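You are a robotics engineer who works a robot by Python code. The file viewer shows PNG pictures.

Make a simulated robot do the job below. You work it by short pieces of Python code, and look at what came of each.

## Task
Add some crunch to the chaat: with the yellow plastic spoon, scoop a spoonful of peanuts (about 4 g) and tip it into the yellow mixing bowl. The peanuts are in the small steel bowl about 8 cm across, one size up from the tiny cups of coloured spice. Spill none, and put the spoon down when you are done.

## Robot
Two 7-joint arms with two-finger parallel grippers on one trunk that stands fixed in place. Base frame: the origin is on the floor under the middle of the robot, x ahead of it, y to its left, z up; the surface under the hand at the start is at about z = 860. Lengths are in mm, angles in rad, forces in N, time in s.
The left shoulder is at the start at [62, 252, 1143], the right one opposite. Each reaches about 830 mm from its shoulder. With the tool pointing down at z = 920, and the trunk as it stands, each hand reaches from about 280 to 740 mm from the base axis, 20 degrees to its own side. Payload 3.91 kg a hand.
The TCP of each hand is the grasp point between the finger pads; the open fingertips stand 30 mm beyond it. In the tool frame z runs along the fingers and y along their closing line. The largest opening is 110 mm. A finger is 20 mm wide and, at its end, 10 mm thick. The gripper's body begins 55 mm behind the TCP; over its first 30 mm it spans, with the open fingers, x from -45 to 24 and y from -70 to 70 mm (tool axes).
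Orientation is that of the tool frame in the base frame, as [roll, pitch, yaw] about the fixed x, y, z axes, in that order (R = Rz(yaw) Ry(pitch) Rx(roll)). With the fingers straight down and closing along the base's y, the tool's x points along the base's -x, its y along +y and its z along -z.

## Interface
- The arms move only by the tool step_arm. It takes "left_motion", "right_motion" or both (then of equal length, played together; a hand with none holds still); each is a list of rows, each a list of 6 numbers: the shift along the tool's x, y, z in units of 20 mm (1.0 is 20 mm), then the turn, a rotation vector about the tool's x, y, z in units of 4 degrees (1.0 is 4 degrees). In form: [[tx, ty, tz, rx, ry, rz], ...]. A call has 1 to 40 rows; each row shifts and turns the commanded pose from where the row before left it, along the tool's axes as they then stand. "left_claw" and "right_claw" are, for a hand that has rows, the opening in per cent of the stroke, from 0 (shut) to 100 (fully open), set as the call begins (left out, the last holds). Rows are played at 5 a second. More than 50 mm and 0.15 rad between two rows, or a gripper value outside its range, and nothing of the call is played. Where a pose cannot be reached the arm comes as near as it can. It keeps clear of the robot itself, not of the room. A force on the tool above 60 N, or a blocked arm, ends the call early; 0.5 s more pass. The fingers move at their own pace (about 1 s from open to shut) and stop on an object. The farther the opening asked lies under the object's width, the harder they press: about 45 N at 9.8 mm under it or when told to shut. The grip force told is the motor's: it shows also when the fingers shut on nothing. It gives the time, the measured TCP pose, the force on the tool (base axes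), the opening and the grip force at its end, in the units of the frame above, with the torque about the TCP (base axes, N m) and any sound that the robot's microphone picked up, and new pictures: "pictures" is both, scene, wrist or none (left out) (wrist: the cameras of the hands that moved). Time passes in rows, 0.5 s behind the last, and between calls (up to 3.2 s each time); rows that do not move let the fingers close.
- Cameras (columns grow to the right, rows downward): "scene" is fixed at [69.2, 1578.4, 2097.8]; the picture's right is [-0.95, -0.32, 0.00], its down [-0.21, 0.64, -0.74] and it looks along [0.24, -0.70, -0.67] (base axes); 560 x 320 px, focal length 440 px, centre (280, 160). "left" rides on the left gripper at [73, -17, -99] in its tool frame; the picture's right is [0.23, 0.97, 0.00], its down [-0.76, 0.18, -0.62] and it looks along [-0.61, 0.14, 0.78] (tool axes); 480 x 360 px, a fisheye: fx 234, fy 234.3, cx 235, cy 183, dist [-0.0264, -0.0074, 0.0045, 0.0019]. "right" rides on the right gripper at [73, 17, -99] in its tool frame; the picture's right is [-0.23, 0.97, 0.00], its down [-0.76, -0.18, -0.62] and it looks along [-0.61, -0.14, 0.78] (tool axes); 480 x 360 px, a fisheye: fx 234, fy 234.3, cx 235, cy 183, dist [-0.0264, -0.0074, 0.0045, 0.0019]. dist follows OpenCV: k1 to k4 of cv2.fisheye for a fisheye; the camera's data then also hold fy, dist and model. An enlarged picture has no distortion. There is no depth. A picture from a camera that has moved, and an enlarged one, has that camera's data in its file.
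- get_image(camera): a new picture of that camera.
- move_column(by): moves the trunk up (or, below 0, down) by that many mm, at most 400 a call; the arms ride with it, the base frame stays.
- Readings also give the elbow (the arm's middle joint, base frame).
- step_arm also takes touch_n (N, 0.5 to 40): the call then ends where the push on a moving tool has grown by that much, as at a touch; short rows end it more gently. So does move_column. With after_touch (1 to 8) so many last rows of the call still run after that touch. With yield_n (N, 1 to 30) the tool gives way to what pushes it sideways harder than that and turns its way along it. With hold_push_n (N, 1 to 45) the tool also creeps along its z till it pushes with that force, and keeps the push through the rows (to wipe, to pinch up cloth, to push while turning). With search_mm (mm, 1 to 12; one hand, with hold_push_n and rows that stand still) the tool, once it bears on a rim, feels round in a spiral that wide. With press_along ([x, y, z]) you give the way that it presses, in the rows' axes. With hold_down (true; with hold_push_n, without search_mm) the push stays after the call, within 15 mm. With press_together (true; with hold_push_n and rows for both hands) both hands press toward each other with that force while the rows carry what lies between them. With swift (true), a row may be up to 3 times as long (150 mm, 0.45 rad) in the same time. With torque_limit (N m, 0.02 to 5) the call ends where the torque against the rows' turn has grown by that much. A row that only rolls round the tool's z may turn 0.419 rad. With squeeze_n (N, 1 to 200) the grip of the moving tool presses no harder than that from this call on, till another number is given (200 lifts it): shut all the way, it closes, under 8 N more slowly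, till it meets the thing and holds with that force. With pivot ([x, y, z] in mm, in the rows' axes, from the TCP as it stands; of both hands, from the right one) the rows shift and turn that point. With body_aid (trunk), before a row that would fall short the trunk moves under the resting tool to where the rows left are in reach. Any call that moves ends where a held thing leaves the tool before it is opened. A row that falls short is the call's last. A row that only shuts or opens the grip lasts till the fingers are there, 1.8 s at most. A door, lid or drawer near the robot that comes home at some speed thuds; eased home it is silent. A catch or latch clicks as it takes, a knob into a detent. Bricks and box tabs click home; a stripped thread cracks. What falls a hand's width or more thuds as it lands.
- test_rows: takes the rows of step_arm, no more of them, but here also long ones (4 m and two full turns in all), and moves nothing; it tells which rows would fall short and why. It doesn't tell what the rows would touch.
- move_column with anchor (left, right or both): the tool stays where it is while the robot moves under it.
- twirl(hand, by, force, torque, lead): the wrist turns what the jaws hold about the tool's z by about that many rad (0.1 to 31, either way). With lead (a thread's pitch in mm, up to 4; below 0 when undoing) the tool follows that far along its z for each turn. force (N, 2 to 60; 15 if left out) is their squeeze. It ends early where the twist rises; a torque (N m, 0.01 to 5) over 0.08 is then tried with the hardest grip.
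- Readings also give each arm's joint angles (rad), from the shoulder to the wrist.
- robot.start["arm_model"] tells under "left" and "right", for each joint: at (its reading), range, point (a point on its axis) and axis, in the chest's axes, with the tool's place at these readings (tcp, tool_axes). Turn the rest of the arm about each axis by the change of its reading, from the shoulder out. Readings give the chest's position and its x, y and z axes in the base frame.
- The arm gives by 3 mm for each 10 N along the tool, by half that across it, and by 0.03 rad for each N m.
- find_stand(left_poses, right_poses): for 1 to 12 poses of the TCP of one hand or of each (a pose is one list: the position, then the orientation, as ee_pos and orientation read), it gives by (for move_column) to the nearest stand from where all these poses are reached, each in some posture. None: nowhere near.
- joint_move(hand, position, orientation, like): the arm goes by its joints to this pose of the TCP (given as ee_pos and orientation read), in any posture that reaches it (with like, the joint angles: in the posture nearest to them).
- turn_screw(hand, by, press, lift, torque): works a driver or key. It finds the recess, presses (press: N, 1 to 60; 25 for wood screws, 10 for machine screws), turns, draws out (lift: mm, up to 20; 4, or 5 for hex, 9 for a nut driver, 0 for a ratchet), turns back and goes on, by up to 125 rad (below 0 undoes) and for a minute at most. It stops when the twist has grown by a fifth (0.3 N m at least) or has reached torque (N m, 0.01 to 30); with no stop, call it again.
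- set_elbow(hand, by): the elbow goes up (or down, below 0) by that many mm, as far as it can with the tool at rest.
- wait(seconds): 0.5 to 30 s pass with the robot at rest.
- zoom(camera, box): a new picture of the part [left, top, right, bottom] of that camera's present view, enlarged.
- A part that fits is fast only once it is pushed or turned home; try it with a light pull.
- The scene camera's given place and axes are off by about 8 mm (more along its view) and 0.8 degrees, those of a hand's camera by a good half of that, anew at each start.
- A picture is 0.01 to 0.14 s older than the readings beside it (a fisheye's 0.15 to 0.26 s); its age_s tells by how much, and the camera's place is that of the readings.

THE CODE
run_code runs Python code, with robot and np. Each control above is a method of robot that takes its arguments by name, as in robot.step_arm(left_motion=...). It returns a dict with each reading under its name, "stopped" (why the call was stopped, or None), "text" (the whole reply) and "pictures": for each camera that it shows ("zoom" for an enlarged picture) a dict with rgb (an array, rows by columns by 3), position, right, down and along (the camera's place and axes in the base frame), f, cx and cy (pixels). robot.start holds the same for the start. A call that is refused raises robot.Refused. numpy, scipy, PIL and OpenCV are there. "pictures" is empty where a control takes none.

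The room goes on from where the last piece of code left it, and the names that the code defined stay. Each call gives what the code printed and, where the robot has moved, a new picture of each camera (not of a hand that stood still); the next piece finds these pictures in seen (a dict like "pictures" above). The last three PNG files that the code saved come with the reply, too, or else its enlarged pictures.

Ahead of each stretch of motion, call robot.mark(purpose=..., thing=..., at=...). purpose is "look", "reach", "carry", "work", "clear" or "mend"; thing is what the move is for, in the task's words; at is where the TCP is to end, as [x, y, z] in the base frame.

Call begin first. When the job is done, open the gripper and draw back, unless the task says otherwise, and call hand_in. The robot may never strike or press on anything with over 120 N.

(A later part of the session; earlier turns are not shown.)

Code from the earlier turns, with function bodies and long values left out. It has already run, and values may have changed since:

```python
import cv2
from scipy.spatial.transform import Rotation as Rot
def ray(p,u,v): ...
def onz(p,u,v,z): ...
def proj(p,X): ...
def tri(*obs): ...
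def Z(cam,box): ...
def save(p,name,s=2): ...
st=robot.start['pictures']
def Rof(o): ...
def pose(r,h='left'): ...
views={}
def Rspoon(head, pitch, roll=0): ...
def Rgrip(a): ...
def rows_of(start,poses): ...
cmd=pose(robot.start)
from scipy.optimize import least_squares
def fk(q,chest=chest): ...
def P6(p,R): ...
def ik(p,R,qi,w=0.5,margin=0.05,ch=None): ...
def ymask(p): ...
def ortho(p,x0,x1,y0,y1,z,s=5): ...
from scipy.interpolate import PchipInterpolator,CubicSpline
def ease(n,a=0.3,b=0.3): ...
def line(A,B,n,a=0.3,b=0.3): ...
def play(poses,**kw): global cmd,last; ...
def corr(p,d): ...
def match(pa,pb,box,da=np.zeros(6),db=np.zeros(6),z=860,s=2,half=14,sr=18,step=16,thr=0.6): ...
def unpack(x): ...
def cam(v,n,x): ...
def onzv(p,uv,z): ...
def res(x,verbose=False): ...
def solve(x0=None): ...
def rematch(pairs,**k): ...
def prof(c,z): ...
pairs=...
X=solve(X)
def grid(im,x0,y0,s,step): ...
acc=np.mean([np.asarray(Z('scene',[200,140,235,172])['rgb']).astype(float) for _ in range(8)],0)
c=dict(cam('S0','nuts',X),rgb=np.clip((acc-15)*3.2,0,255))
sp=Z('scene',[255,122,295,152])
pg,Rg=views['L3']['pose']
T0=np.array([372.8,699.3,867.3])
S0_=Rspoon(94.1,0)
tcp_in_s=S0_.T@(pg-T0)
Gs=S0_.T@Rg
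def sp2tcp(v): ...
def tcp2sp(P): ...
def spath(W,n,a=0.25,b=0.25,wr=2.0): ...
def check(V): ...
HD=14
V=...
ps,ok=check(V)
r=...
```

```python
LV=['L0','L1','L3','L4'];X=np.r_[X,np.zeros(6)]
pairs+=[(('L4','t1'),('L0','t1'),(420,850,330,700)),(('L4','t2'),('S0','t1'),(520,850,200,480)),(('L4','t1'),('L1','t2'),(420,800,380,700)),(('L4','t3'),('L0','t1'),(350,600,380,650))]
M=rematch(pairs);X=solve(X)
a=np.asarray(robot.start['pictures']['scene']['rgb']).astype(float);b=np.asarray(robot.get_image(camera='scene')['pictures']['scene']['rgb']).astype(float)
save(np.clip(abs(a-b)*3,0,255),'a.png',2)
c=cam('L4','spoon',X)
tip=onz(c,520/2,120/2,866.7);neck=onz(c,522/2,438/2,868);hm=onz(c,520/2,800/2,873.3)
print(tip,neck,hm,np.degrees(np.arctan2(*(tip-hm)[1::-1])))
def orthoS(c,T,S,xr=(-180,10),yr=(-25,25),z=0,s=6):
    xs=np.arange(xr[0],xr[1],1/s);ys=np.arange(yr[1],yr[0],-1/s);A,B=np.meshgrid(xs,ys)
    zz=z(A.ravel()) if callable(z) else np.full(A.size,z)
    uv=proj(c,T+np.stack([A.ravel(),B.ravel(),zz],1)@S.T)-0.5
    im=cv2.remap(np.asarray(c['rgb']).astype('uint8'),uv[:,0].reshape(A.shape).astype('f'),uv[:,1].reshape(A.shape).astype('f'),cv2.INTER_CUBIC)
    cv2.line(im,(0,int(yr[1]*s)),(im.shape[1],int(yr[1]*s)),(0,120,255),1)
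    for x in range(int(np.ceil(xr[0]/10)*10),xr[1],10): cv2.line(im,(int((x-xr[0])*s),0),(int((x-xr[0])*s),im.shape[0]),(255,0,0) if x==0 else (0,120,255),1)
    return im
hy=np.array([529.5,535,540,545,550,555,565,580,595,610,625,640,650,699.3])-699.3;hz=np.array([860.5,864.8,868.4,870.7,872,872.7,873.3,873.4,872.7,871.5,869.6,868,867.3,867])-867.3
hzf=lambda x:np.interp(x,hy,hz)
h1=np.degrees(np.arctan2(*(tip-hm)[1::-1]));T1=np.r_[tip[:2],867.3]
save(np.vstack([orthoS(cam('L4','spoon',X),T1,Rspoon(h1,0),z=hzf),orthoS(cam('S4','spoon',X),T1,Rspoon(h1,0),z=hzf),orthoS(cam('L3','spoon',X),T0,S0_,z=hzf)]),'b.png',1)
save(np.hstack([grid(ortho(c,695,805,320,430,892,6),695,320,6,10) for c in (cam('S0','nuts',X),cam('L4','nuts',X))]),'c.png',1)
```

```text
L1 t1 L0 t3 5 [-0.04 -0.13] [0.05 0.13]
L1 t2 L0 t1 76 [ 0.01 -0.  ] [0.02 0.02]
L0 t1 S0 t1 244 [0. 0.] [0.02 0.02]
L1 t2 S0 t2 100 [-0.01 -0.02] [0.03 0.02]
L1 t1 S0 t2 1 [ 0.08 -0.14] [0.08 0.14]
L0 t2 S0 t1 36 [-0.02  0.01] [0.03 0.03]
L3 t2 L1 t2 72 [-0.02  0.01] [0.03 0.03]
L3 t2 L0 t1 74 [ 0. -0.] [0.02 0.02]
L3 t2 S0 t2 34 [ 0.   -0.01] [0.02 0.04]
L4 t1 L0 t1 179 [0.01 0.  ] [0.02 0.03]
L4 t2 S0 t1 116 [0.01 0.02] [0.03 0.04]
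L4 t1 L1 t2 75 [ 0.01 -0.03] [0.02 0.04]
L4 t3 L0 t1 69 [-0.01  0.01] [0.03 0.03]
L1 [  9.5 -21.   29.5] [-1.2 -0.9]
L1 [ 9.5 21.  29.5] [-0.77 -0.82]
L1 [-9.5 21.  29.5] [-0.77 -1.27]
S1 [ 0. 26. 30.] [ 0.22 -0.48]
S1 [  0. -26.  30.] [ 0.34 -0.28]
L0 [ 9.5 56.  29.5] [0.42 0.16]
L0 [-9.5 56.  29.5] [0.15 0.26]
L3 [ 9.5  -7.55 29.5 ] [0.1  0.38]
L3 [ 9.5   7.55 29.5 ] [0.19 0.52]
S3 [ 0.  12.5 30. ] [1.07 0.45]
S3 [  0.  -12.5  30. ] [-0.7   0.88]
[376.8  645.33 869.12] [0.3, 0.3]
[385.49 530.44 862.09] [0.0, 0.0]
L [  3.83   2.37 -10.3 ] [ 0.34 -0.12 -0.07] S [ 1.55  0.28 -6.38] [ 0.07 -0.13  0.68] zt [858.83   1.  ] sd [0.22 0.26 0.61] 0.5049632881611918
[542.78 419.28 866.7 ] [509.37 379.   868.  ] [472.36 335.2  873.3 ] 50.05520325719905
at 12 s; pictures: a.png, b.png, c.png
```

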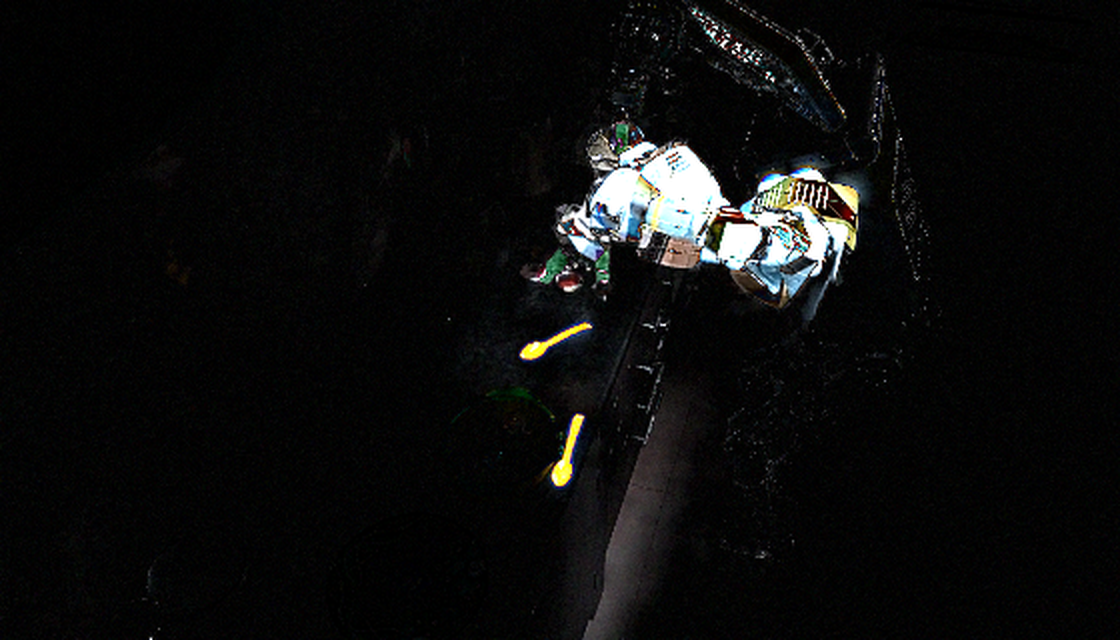

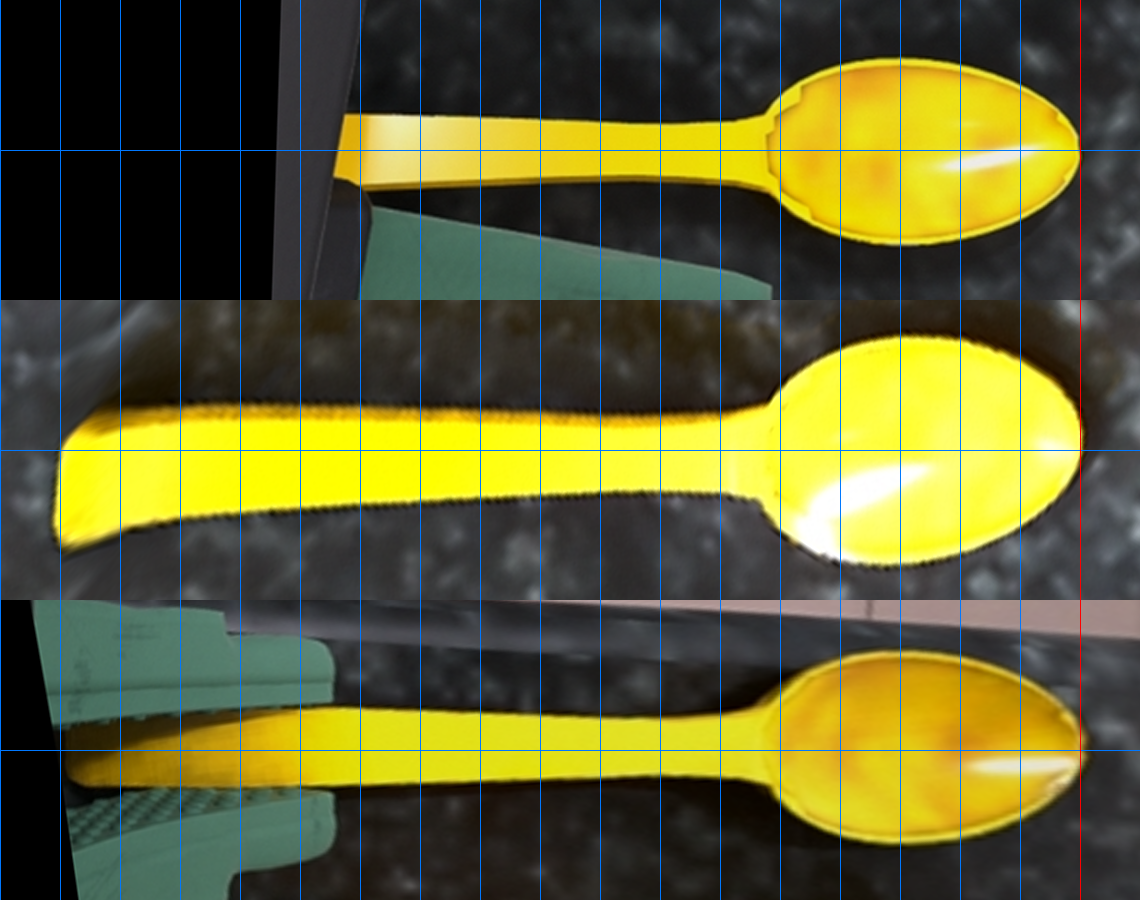

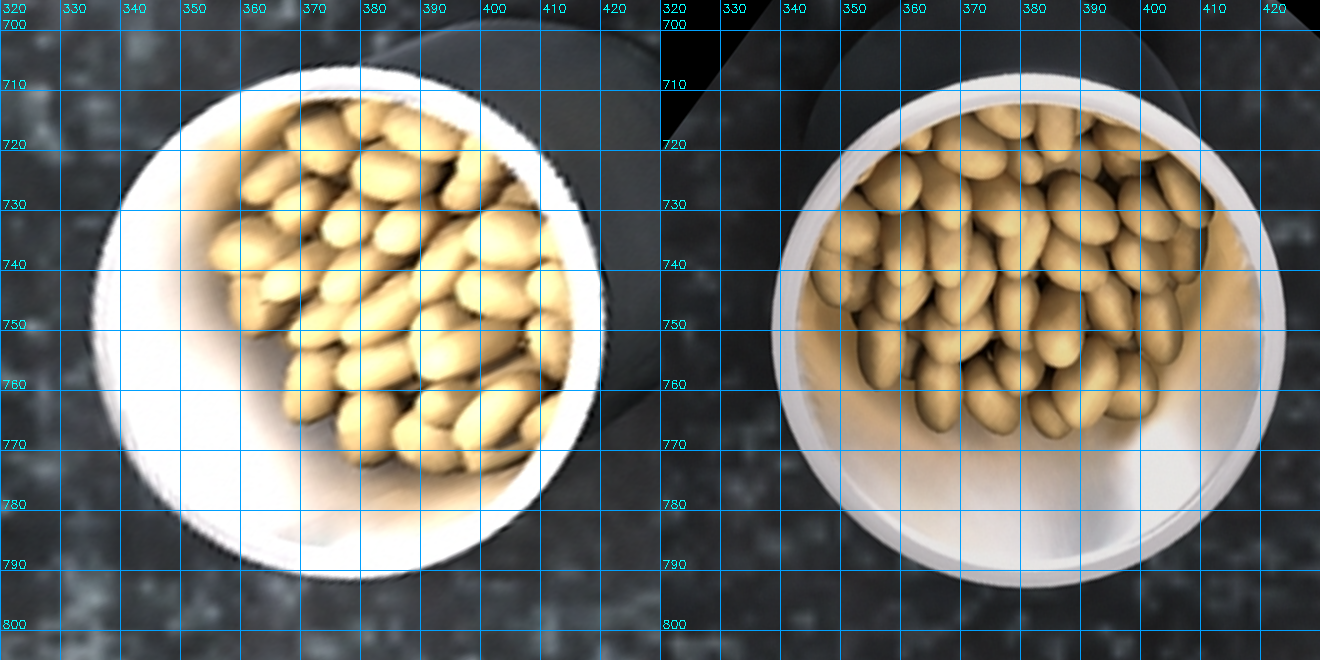

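```python
r=robot.wait(seconds=2);print({k:v for k,v in r.items() if k.startswith('left') or k=='time_s'});cmd4=cmd
views['L4b']=dict(pose=pose(r),z={n:Z('left',b) for n,b in dict(spoon=[135,110,245,220],nuts=[282,30,346,94],t1=[130,20,300,190],t2=[240,60,380,200],t3=[60,70,200,210]).items()})
views['S4b']=dict(z=dict(spoon=Z('scene',[252,155,304,185]),cups=Z('scene',[250,120,325,165])))
views['L4old']=views['L4'];views['L4']=views['L4b']
M=rematch(pairs);X=solve(X)
save(np.vstack([orthoS(cam('L4','spoon',X),T1,Rspoon(h1,0),z=hzf),orthoS(cam('S4b','spoon',X),T1,Rspoon(h1,0),z=hzf)]),'a.png',1)
save(np.hstack([grid(ortho(c,380,660,100,330,892,3),380,100,3,20) for c in (cam('S4b','cups',X),st['right'])]),'b.png',1)
save(views['S4b']['z']['spoon'],'c.png')
```

```text
{'time_s': 14.5, 'left_ee_pos': [504.1, 329.4, 1031.2], 'left_orientation': [3.136, -0.758, 0.689], 'left_ft_force': [0.0, 0.5, 0.2], 'left_mean force': [0.14, -0.01, 0.07], 'left_moment': [0.01, -0.01, 0.01], 'left_width': 0.0, 'left_grip_force': 3.0, 'left_joint angles': [-0.367, 2.292, 0.764, 2.213, 1.107, -1.407, -1.121], 'left_elbow': [250.3, 489.6, 1286.8]}
L1 t1 L0 t3 5 [-0.03 -0.1 ] [0.06 0.1 ]
L1 t2 L0 t1 76 [ 0.01 -0.01] [0.02 0.02]
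L0 t1 S0 t1 244 [-0.01 -0.  ] [0.02 0.02]
L1 t2 S0 t2 100 [-0.01 -0.01] [0.03 0.01]
L1 t1 S0 t2 1 [ 0.1  -0.07] [0.1  0.07]
L0 t2 S0 t1 34 [0.   0.01] [0.04 0.03]
L3 t2 L1 t2 72 [-0.02  0.01] [0.03 0.04]
L3 t2 L0 t1 73 [0.   0.01] [0.01 0.03]
L3 t2 S0 t2 33 [ 0.   -0.01] [0.02 0.03]
L4 t1 L0 t1 184 [0. 0.] [0.02 0.02]
L4 t2 S0 t1 107 [0.02 0.02] [0.03 0.04]
L4 t1 L1 t2 76 [ 0.   -0.02] [0.02 0.02]
L4 t3 L0 t1 71 [-0.01  0.  ] [0.02 0.03]
L1 [  9.5  -20.95  29.5 ] [-1.32 -0.52]
L1 [ 9.5  20.95 29.5 ] [-0.86 -0.6 ]
L1 [-9.5  20.95 29.5 ] [-0.82 -1.01]
S1 [ 0.   25.95 30.  ] [ 0.03 -0.5 ]
S1 [  0.   -25.95  30.  ] [ 0.17 -0.34]
L0 [ 9.5  55.95 29.5 ] [0.42 0.26]
L0 [-9.5  55.95 29.5 ] [0.18 0.4 ]
L3 [ 9.5 -7.5 29.5] [0.02 0.71]
L3 [ 9.5  7.5 29.5] [0.07 0.78]
S3 [ 0.   12.45 30.  ] [0.93 0.54]
S3 [  0.   -12.45  30.  ] [-0.88  0.93]
[376.73 645.32 869.21] [0.3, 0.3]
[385.25 530.55 862.22] [0.0, 0.0]
L [ 3.72  1.87 -9.97] [ 0.29 -0.08  0.16] S [-0.22  0.06 -3.55] [ 0.06 -0.06  0.72] zt [859.     0.95] sd [0.19 0.24 0.58] 0.519648196280357
at 14 s; pictures: scene, a.png, b.png, c.png
```

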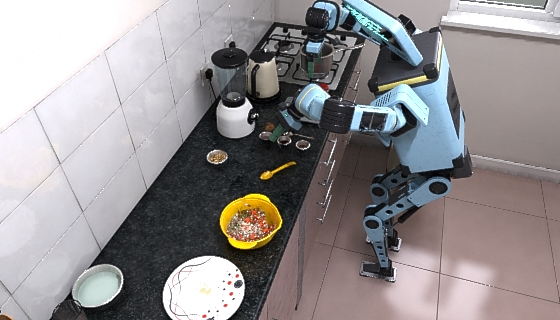

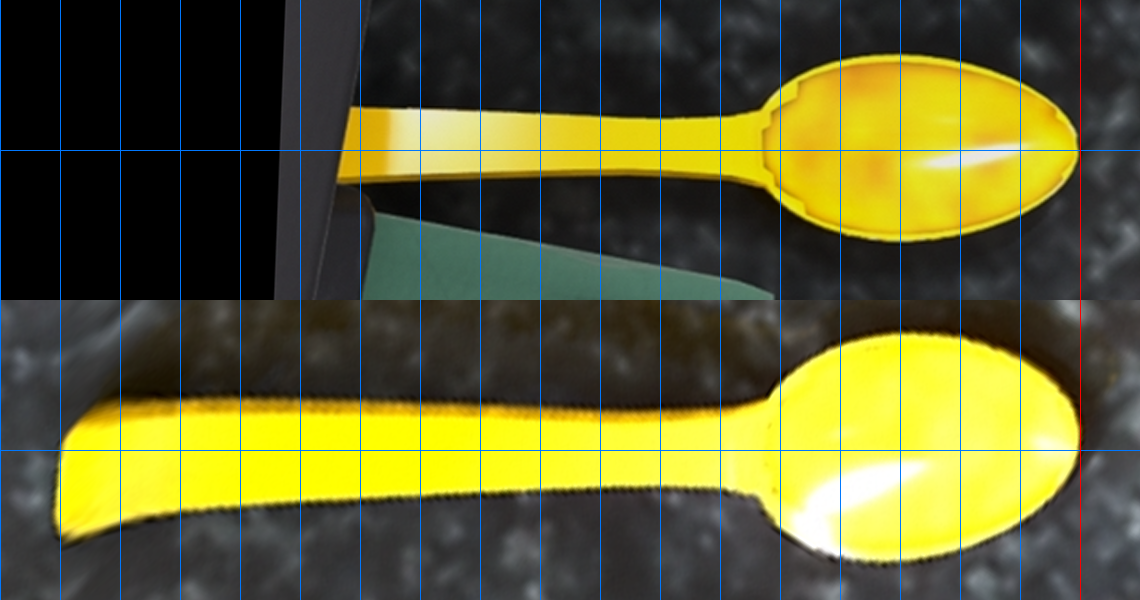

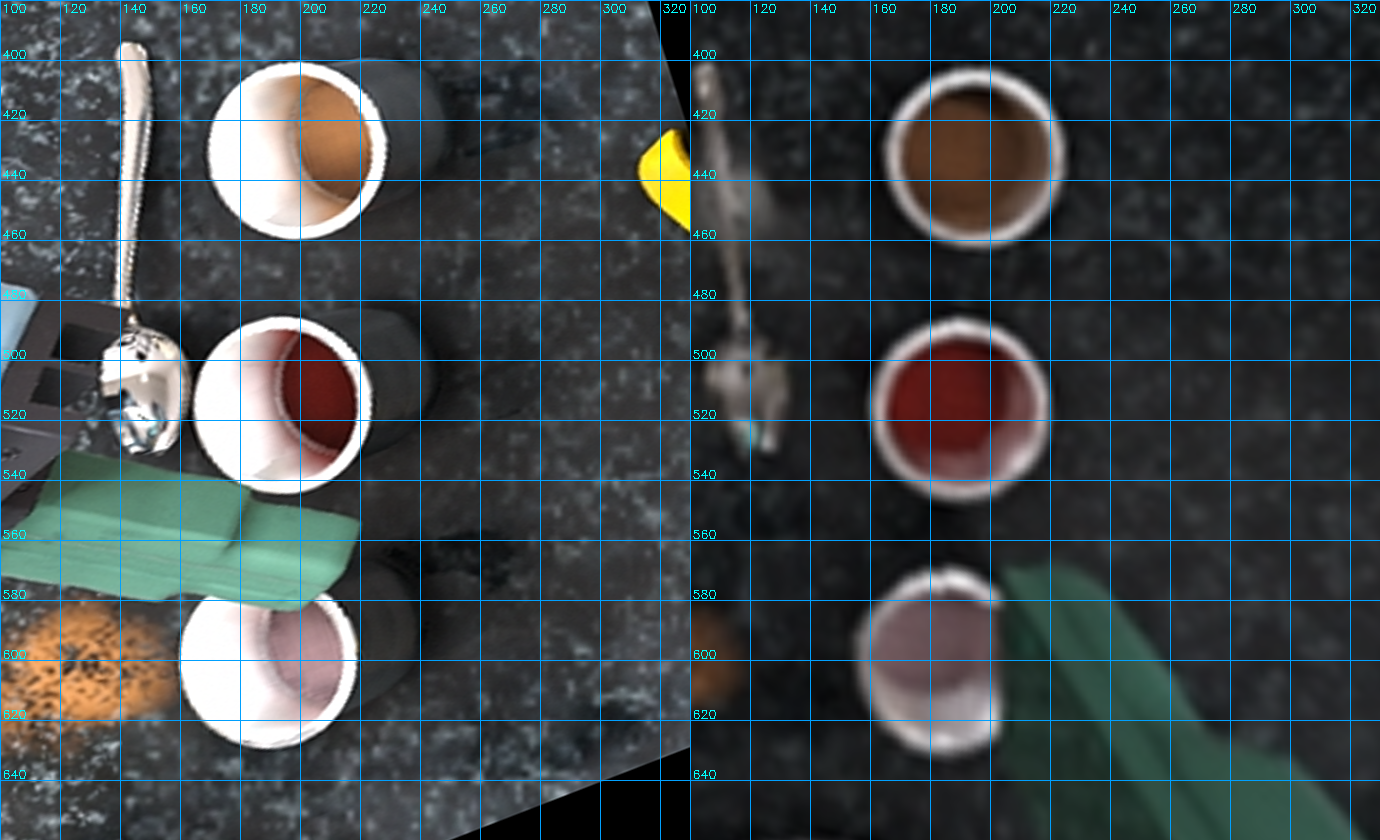

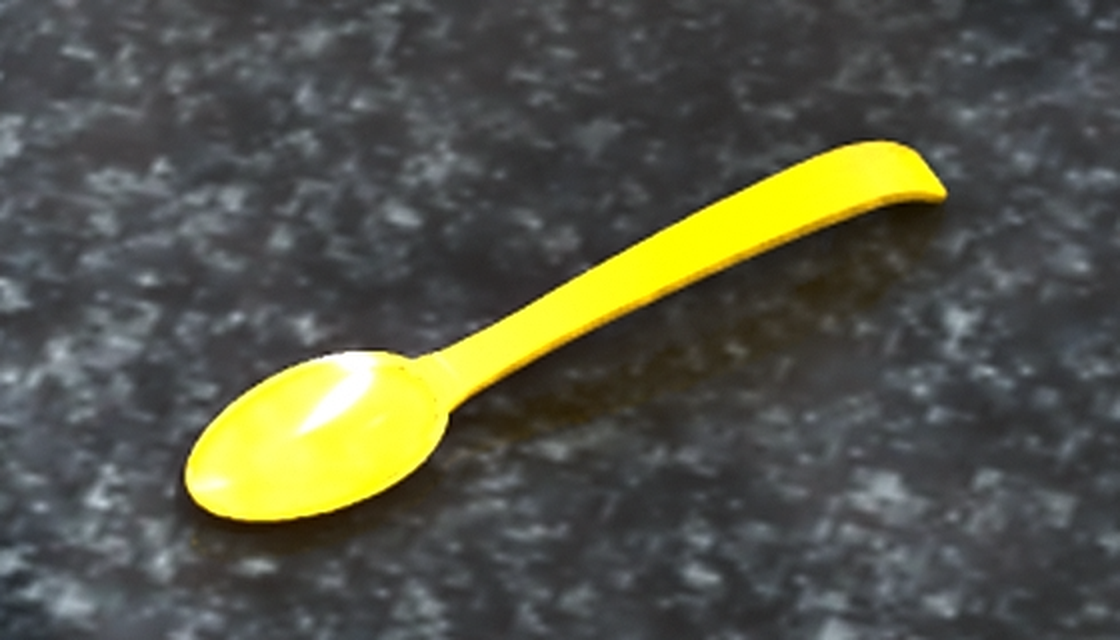

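```python
p4,R4=views['L4']['pose']
gr=robot.get_image(camera='right')['pictures']['right'];uv=proj(gr,p4+R4@np.array([-30,0,-70]))[0];print(uv)
RG=Z('right',[int(min(uv[0]-55,369)),int(uv[1]-55),int(min(uv[0]+55,479)),int(uv[1]+55)])
im=cv2.resize((255*(np.asarray(RG['rgb'])/255.)**0.6).astype('uint8'),None,fx=2,fy=2,interpolation=cv2.INTER_CUBIC)
save(im,'a.png',1)
def drawbox(im,c,P,xs,ys,zs,col,s=2):
    import itertools
    cs=list(itertools.product(xs,ys,zs));U=proj(c,np.array([P[0]+P[1]@np.array(k) for k in cs]))*s
    for i in range(8):
        for j in range(i):
            if sum(a!=b for a,b in zip(cs[i],cs[j]))==1: cv2.line(im,tuple(U[i].astype(int)),tuple(U[j].astype(int)),col,1)
drawbox(im,RG,(p4,R4),(-24,24),(-60,60),(-115,-60),(255,255,0));drawbox(im,RG,(p4,R4),(-45,-24),(-30,30),(-115,-80),(255,0,0));drawbox(im,RG,(p4,R4),(-10,10),(-10,10),(-50,30),(0,255,255))
save(im,'b.png',1)
# spoon outline model (top edges) from the level pose
c=cam('L1','spoon',X);T0b=onz(cam('L1','bowl',X),522/2,215/2,867.4);T0b[2]=868
im=orthoS(c,T0b,S0_,z=hzf,s=10).astype(float)
sx=np.array([-163,-157,-152,-145,-135,-125,-115,-105,-95,-85,-75,-65,-45,-37,-32,-25,-17,-12,-6]);wd=[]
for s_ in sx:
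    col=im[:,int((s_+180)*10)];m=np.nonzero(col[:,0]>135)[0];wd.append((25-m.min()/10,25-(m.max()+1)/10))
wd=np.array(wd);hw=(wd[:,0]-wd[:,1])/2;print(T0b);print(np.c_[sx,hw,wd.mean(1)].T)
```

```text
[412.94  93.6 ]
[371.11 699.39 868.  ]
[[-163.   -157.   -152.   -145.   -135.   -125.   -115.   -105.    -95.
   -85.    -75.    -65.    -45.    -37.    -32.    -25.    -17.    -12.
    -6.  ]
 [   6.8     6.9     6.9     7.      6.7     6.4     6.1    16.2    16.
    15.8    15.6    15.65   19.75   21.     21.2    21.05   20.25   19.35
    25.  ]
 [  -1.7    -1.7    -1.6    -1.6    -1.7    -1.7    -1.7     8.8     9.
     9.2     9.4     9.35    5.25    4.      3.8     3.95    4.75    5.65
     0.  ]]
at 14 s; pictures: a.png, b.png
```

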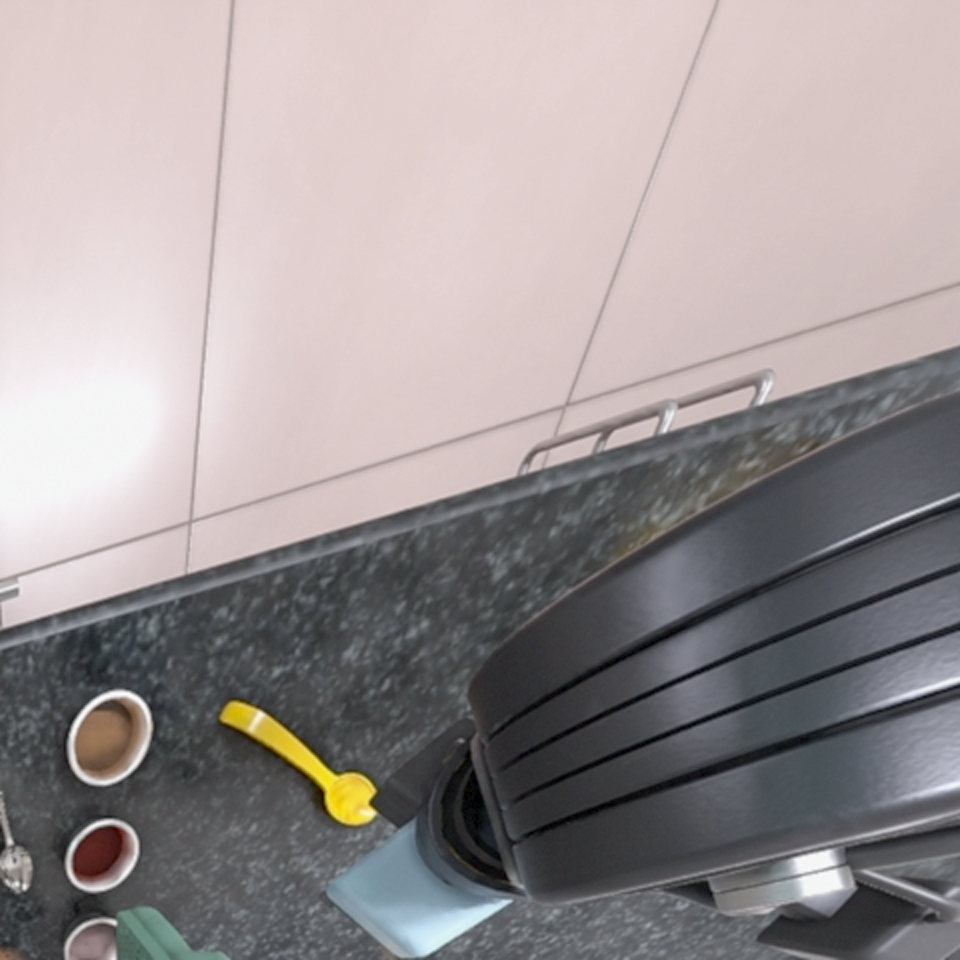

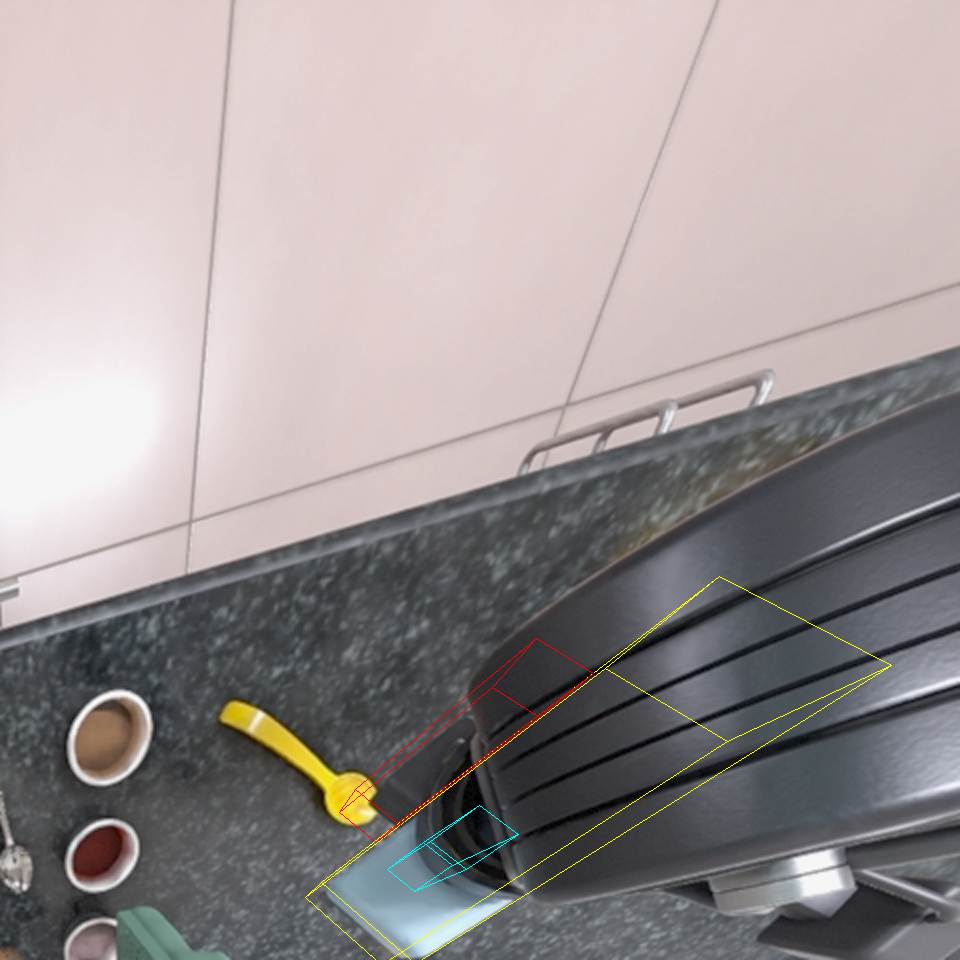

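```python
from scipy import ndimage as ndi
def spmask(im):
    im=np.asarray(im).astype(float)
    return (im[...,0]>140)&((im[...,1]-im[...,2]>50)|(im[...,1]>225))
def signed(c,seed):
    im=cv2.resize(np.asarray(c['rgb']).astype('uint8'),None,fx=3,fy=3,interpolation=cv2.INTER_CUBIC)
    m=ndi.binary_fill_holes(spmask(im));lab,n=ndi.label(m);u,v=(proj(c,seed)[0]*3).astype(int);m=lab==lab[v,u]
    return (ndi.distance_transform_edt(~m)-ndi.distance_transform_edt(m))/3
T0b=T0b+S0_@np.array([0,-1.6,0])
im=spmask(orthoS(cam('L1','spoon',X),T0b,S0_,z=hzf,s=10));wd=[]
for s_ in sx:
    m=np.nonzero(im[:,int((s_+180)*10)])[0];wd.append((25-m.min()/10,25-(m.max()+1)/10))
wd=np.array(wd);hw=(wd[:,0]-wd[:,1])/2;print(np.c_[sx,hw,wd.mean(1)].T)
def outline(sel=None):
    # pairs (top, bottom) of edge points
    P=[]
    for s_,w in zip(sx,hw):
        if sel is not None and not sel(s_):continue
        for sg in (1,-1):
            z=hzf(s_)
            P.append([[s_,sg*w,z+1.1],[s_,sg*w,z-1.1]] if s_<-55 else [[s_,sg*w,0.3],[s_,sg*(w-0.1),-1.2]])
    P.append([[0,0,-0.6],[-0.3,0,-1.8]]);return np.array(P)
def fitspoon(obs,v0,prior=None):
    v0=np.array(v0,float)
    D=[(c,signed(c,v0[:3]+Rspoon(*v0[3:])@np.array([-30,0,0])),outline(sel)) for c,sel in obs]
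    def f(v):
        o=[];S=Rspoon(*v[3:])
        for c,d,P in D:
            W=v[:3]+P.reshape(-1,3)@S.T;uv=proj(c,W)*3-0.5
            e=ndi.map_coordinates(d,[uv[:,1],uv[:,0]],order=1,mode='nearest')*((W-c['position'])@c['along'])/c['f']
            o.append(e.reshape(-1,2).max(1))
        if prior is not None:o.append(prior(v))
        return np.concatenate(o)
    s=least_squares(lambda d:f(v0+d),np.full(6,0.05),loss='soft_l1',f_scale=0.3,jac='3-point',diff_step=None);return v0+s.x,np.sqrt(np.mean(s.fun**2))
print(fitspoon([(cam('L1','spoon',X),None),(cam('S0','spoon',X),None),(cam('L0','spoon',X),None)],np.r_[T0b,94.1,0,0]))
v1,e=fitspoon([(cam('L4','spoon',X),lambda s:s>-118),(cam('S4b','spoon',X),None)],np.r_[T1,50,0,-10]);print(v1,e)
save(np.vstack([orthoS(c,v1[:3],Rspoon(*v1[3:]),z=hzf) for c in (cam('L4','spoon',X),cam('S4b','spoon',X))]),'a.png',1)
acc=np.mean([np.asarray(Z('scene',[281,157,301,171])['rgb']).astype(float) for _ in range(4)],0);save(acc,'b.png',2)
uv=proj(gr,v1[:3]+Rspoon(*v1[3:])@np.array([-145,0,5]))[0];save(Z('right',[int(uv[0]-14),int(uv[1]-14),int(uv[0]+14),int(uv[1]+14)]),'c.png',2)
```

```text
[[-163.   -157.   -152.   -145.   -135.   -125.   -115.   -105.    -95.
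   -85.    -75.    -65.    -45.    -37.    -32.    -25.    -17.    -12.
    -6.  ]
 [   6.8     6.85    6.9     7.      6.65    6.4     6.05    5.7     5.3
     4.95    4.6     4.85   13.05   15.4    15.9    15.65   14.     18.65
    16.95]
 [  -0.1    -0.05    0.      0.     -0.05   -0.1    -0.05   -0.1     0.
    -0.05    0.      0.15    0.25    0.1     0.1     0.15    0.1    -6.35
    -8.05]]
(array([372.56, 699.25, 867.51,  94.13,   0.15,   0.97]), np.float64(1.9628188967753362))
[541.9  419.58 867.03  50.55   0.73 -11.91] 2.1002096735115736
at 14 s; pictures: a.png, b.png, c.png
```

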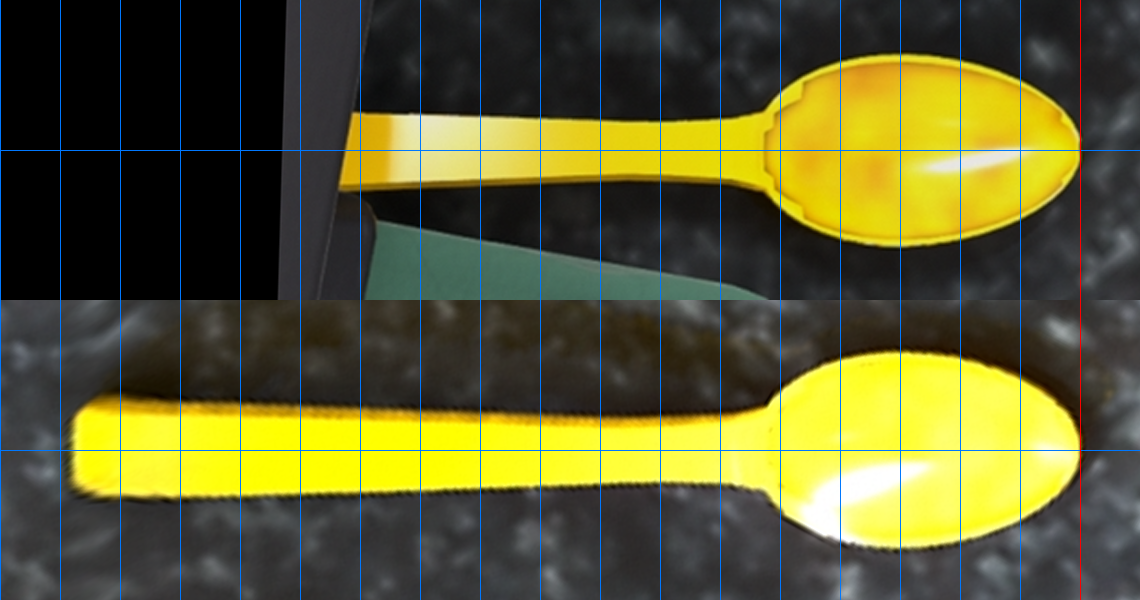

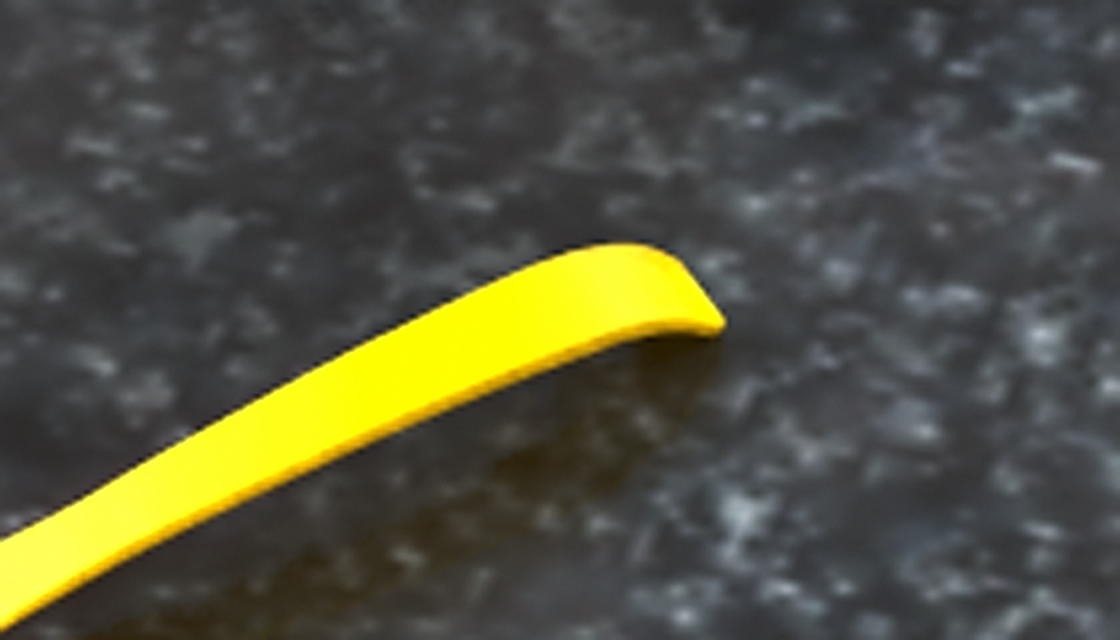

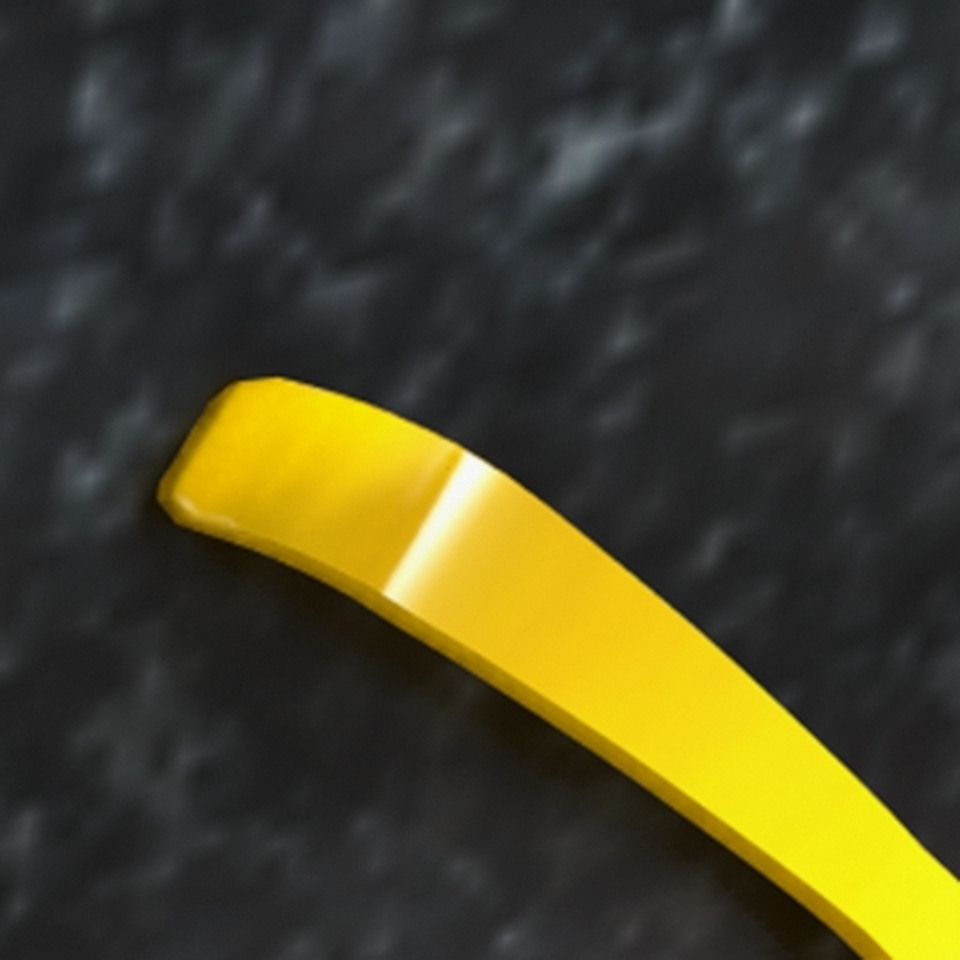

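```python
hw[-2:]=[12.3,8.9]
v0s,e=fitspoon([(cam('L1','spoon',X),lambda s:s<-15),(cam('S0','spoon',X),None),(cam('L0','spoon',X),None)],np.r_[T0b,94.1,0,0]);print(v0s,e)
v1,e=fitspoon([(cam('L4','spoon',X),lambda s:s>-118),(cam('S4b','spoon',X),None)],v1);print(v1,e)
cS,cL=cam('S0','nuts',X),cam('L4','nuts',X)
for a_,b_ in [((436,394),(436,446)),((562,427),(307,552)),((527,413),(352,530)),((468,325),(546,568)),((518,302),(556,648)),((649,380),(341,690)),((493,388),(413,503)),((604,314),(421,735))]:
    print(tri((cS,a_[0]/2,a_[1]/2),(cL,b_[0]/2,b_[1]/2)))
def rimpts(c):
    im=ortho(c,695,805,325,435,894.5,8).astype(float);g=im.min(2);g=cv2.GaussianBlur(g,(0,0),1);out=[]
    for th in np.linspace(0,2*np.pi,72,endpoint=False):
        rr=np.arange(40,46,0.05);xx=747.3+rr*np.cos(th);yy=380.6+rr*np.sin(th)
        v=ndi.map_coordinates(g,[(xx-695)*8,(yy-325)*8],order=1);k=np.argmin(np.gradient(ndi.gaussian_filter1d(v,3)));out.append((xx[k],yy[k]))
    out=np.array(out);s=least_squares(lambda p:np.hypot(*(out-p[:2]).T)-p[2],[747,380,42],loss='soft_l1',f_scale=.2);return s.x,s.fun.std()
print(rimpts(cS),rimpts(cL))
CUP=np.array([747.3,380.6,0])
def drawcup(c,prof,s=2,g=0.5,ctr=None):
    ctr=CUP if ctr is None else ctr
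    im=cv2.resize((255*(np.asarray(c['rgb'])/255.)**g).astype('uint8'),None,fx=s,fy=s,interpolation=cv2.INTER_CUBIC)
    th=np.linspace(0,2*np.pi,90)
    for (r_,z),col in zip(prof,[(255,0,0),(0,255,0),(0,0,255),(255,0,255),(0,255,255),(255,128,0)]):
        U=proj(c,ctr+np.c_[r_*np.cos(th),r_*np.sin(th),np.full(90,z)])*s
        for u in U: cv2.circle(im,tuple(u.astype(int)),1,col,-1)
    return im
pf=[(42.3,894.5),(37.7,894.5),(36,875),(34,866),(31,861.5),(27,859)]
save(drawcup(cS,pf,3)[250:900,450:1250],'a.png',1);save(drawcup(cL,pf),'b.png',1)
```

```text
[372.5  699.89 867.4   94.17   0.26   0.41] 0.20272875284802297
[542.04 419.67 867.01  50.49   0.81 -12.12] 0.25385552106994375
(array([769.67, 391.44, 881.47]), [0.9, 0.9])
(array([741.46, 391.4 , 879.82]), [0.9, 0.9])
(array([750.06, 389.71, 879.91]), [0.9, 0.9])
(array([774.36, 366.42, 878.3 ]), [1.2, 1.2])
(array([767.78, 355.77, 877.31]), [1.0, 1.0])
(array([730.85, 371.82, 879.25]), [1.3, 1.3])
(array([759.02, 386.68, 882.15]), [1.2, 1.2])
(array([744.12, 358.03, 877.71]), [3.2, 3.2])
(array([746.23, 380.36,  42.46]), np.float64(0.09820239359853276)) (array([746.46, 380.81,  42.37]), np.float64(0.03409477147475616))
at 14 s; pictures: a.png, b.png
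```

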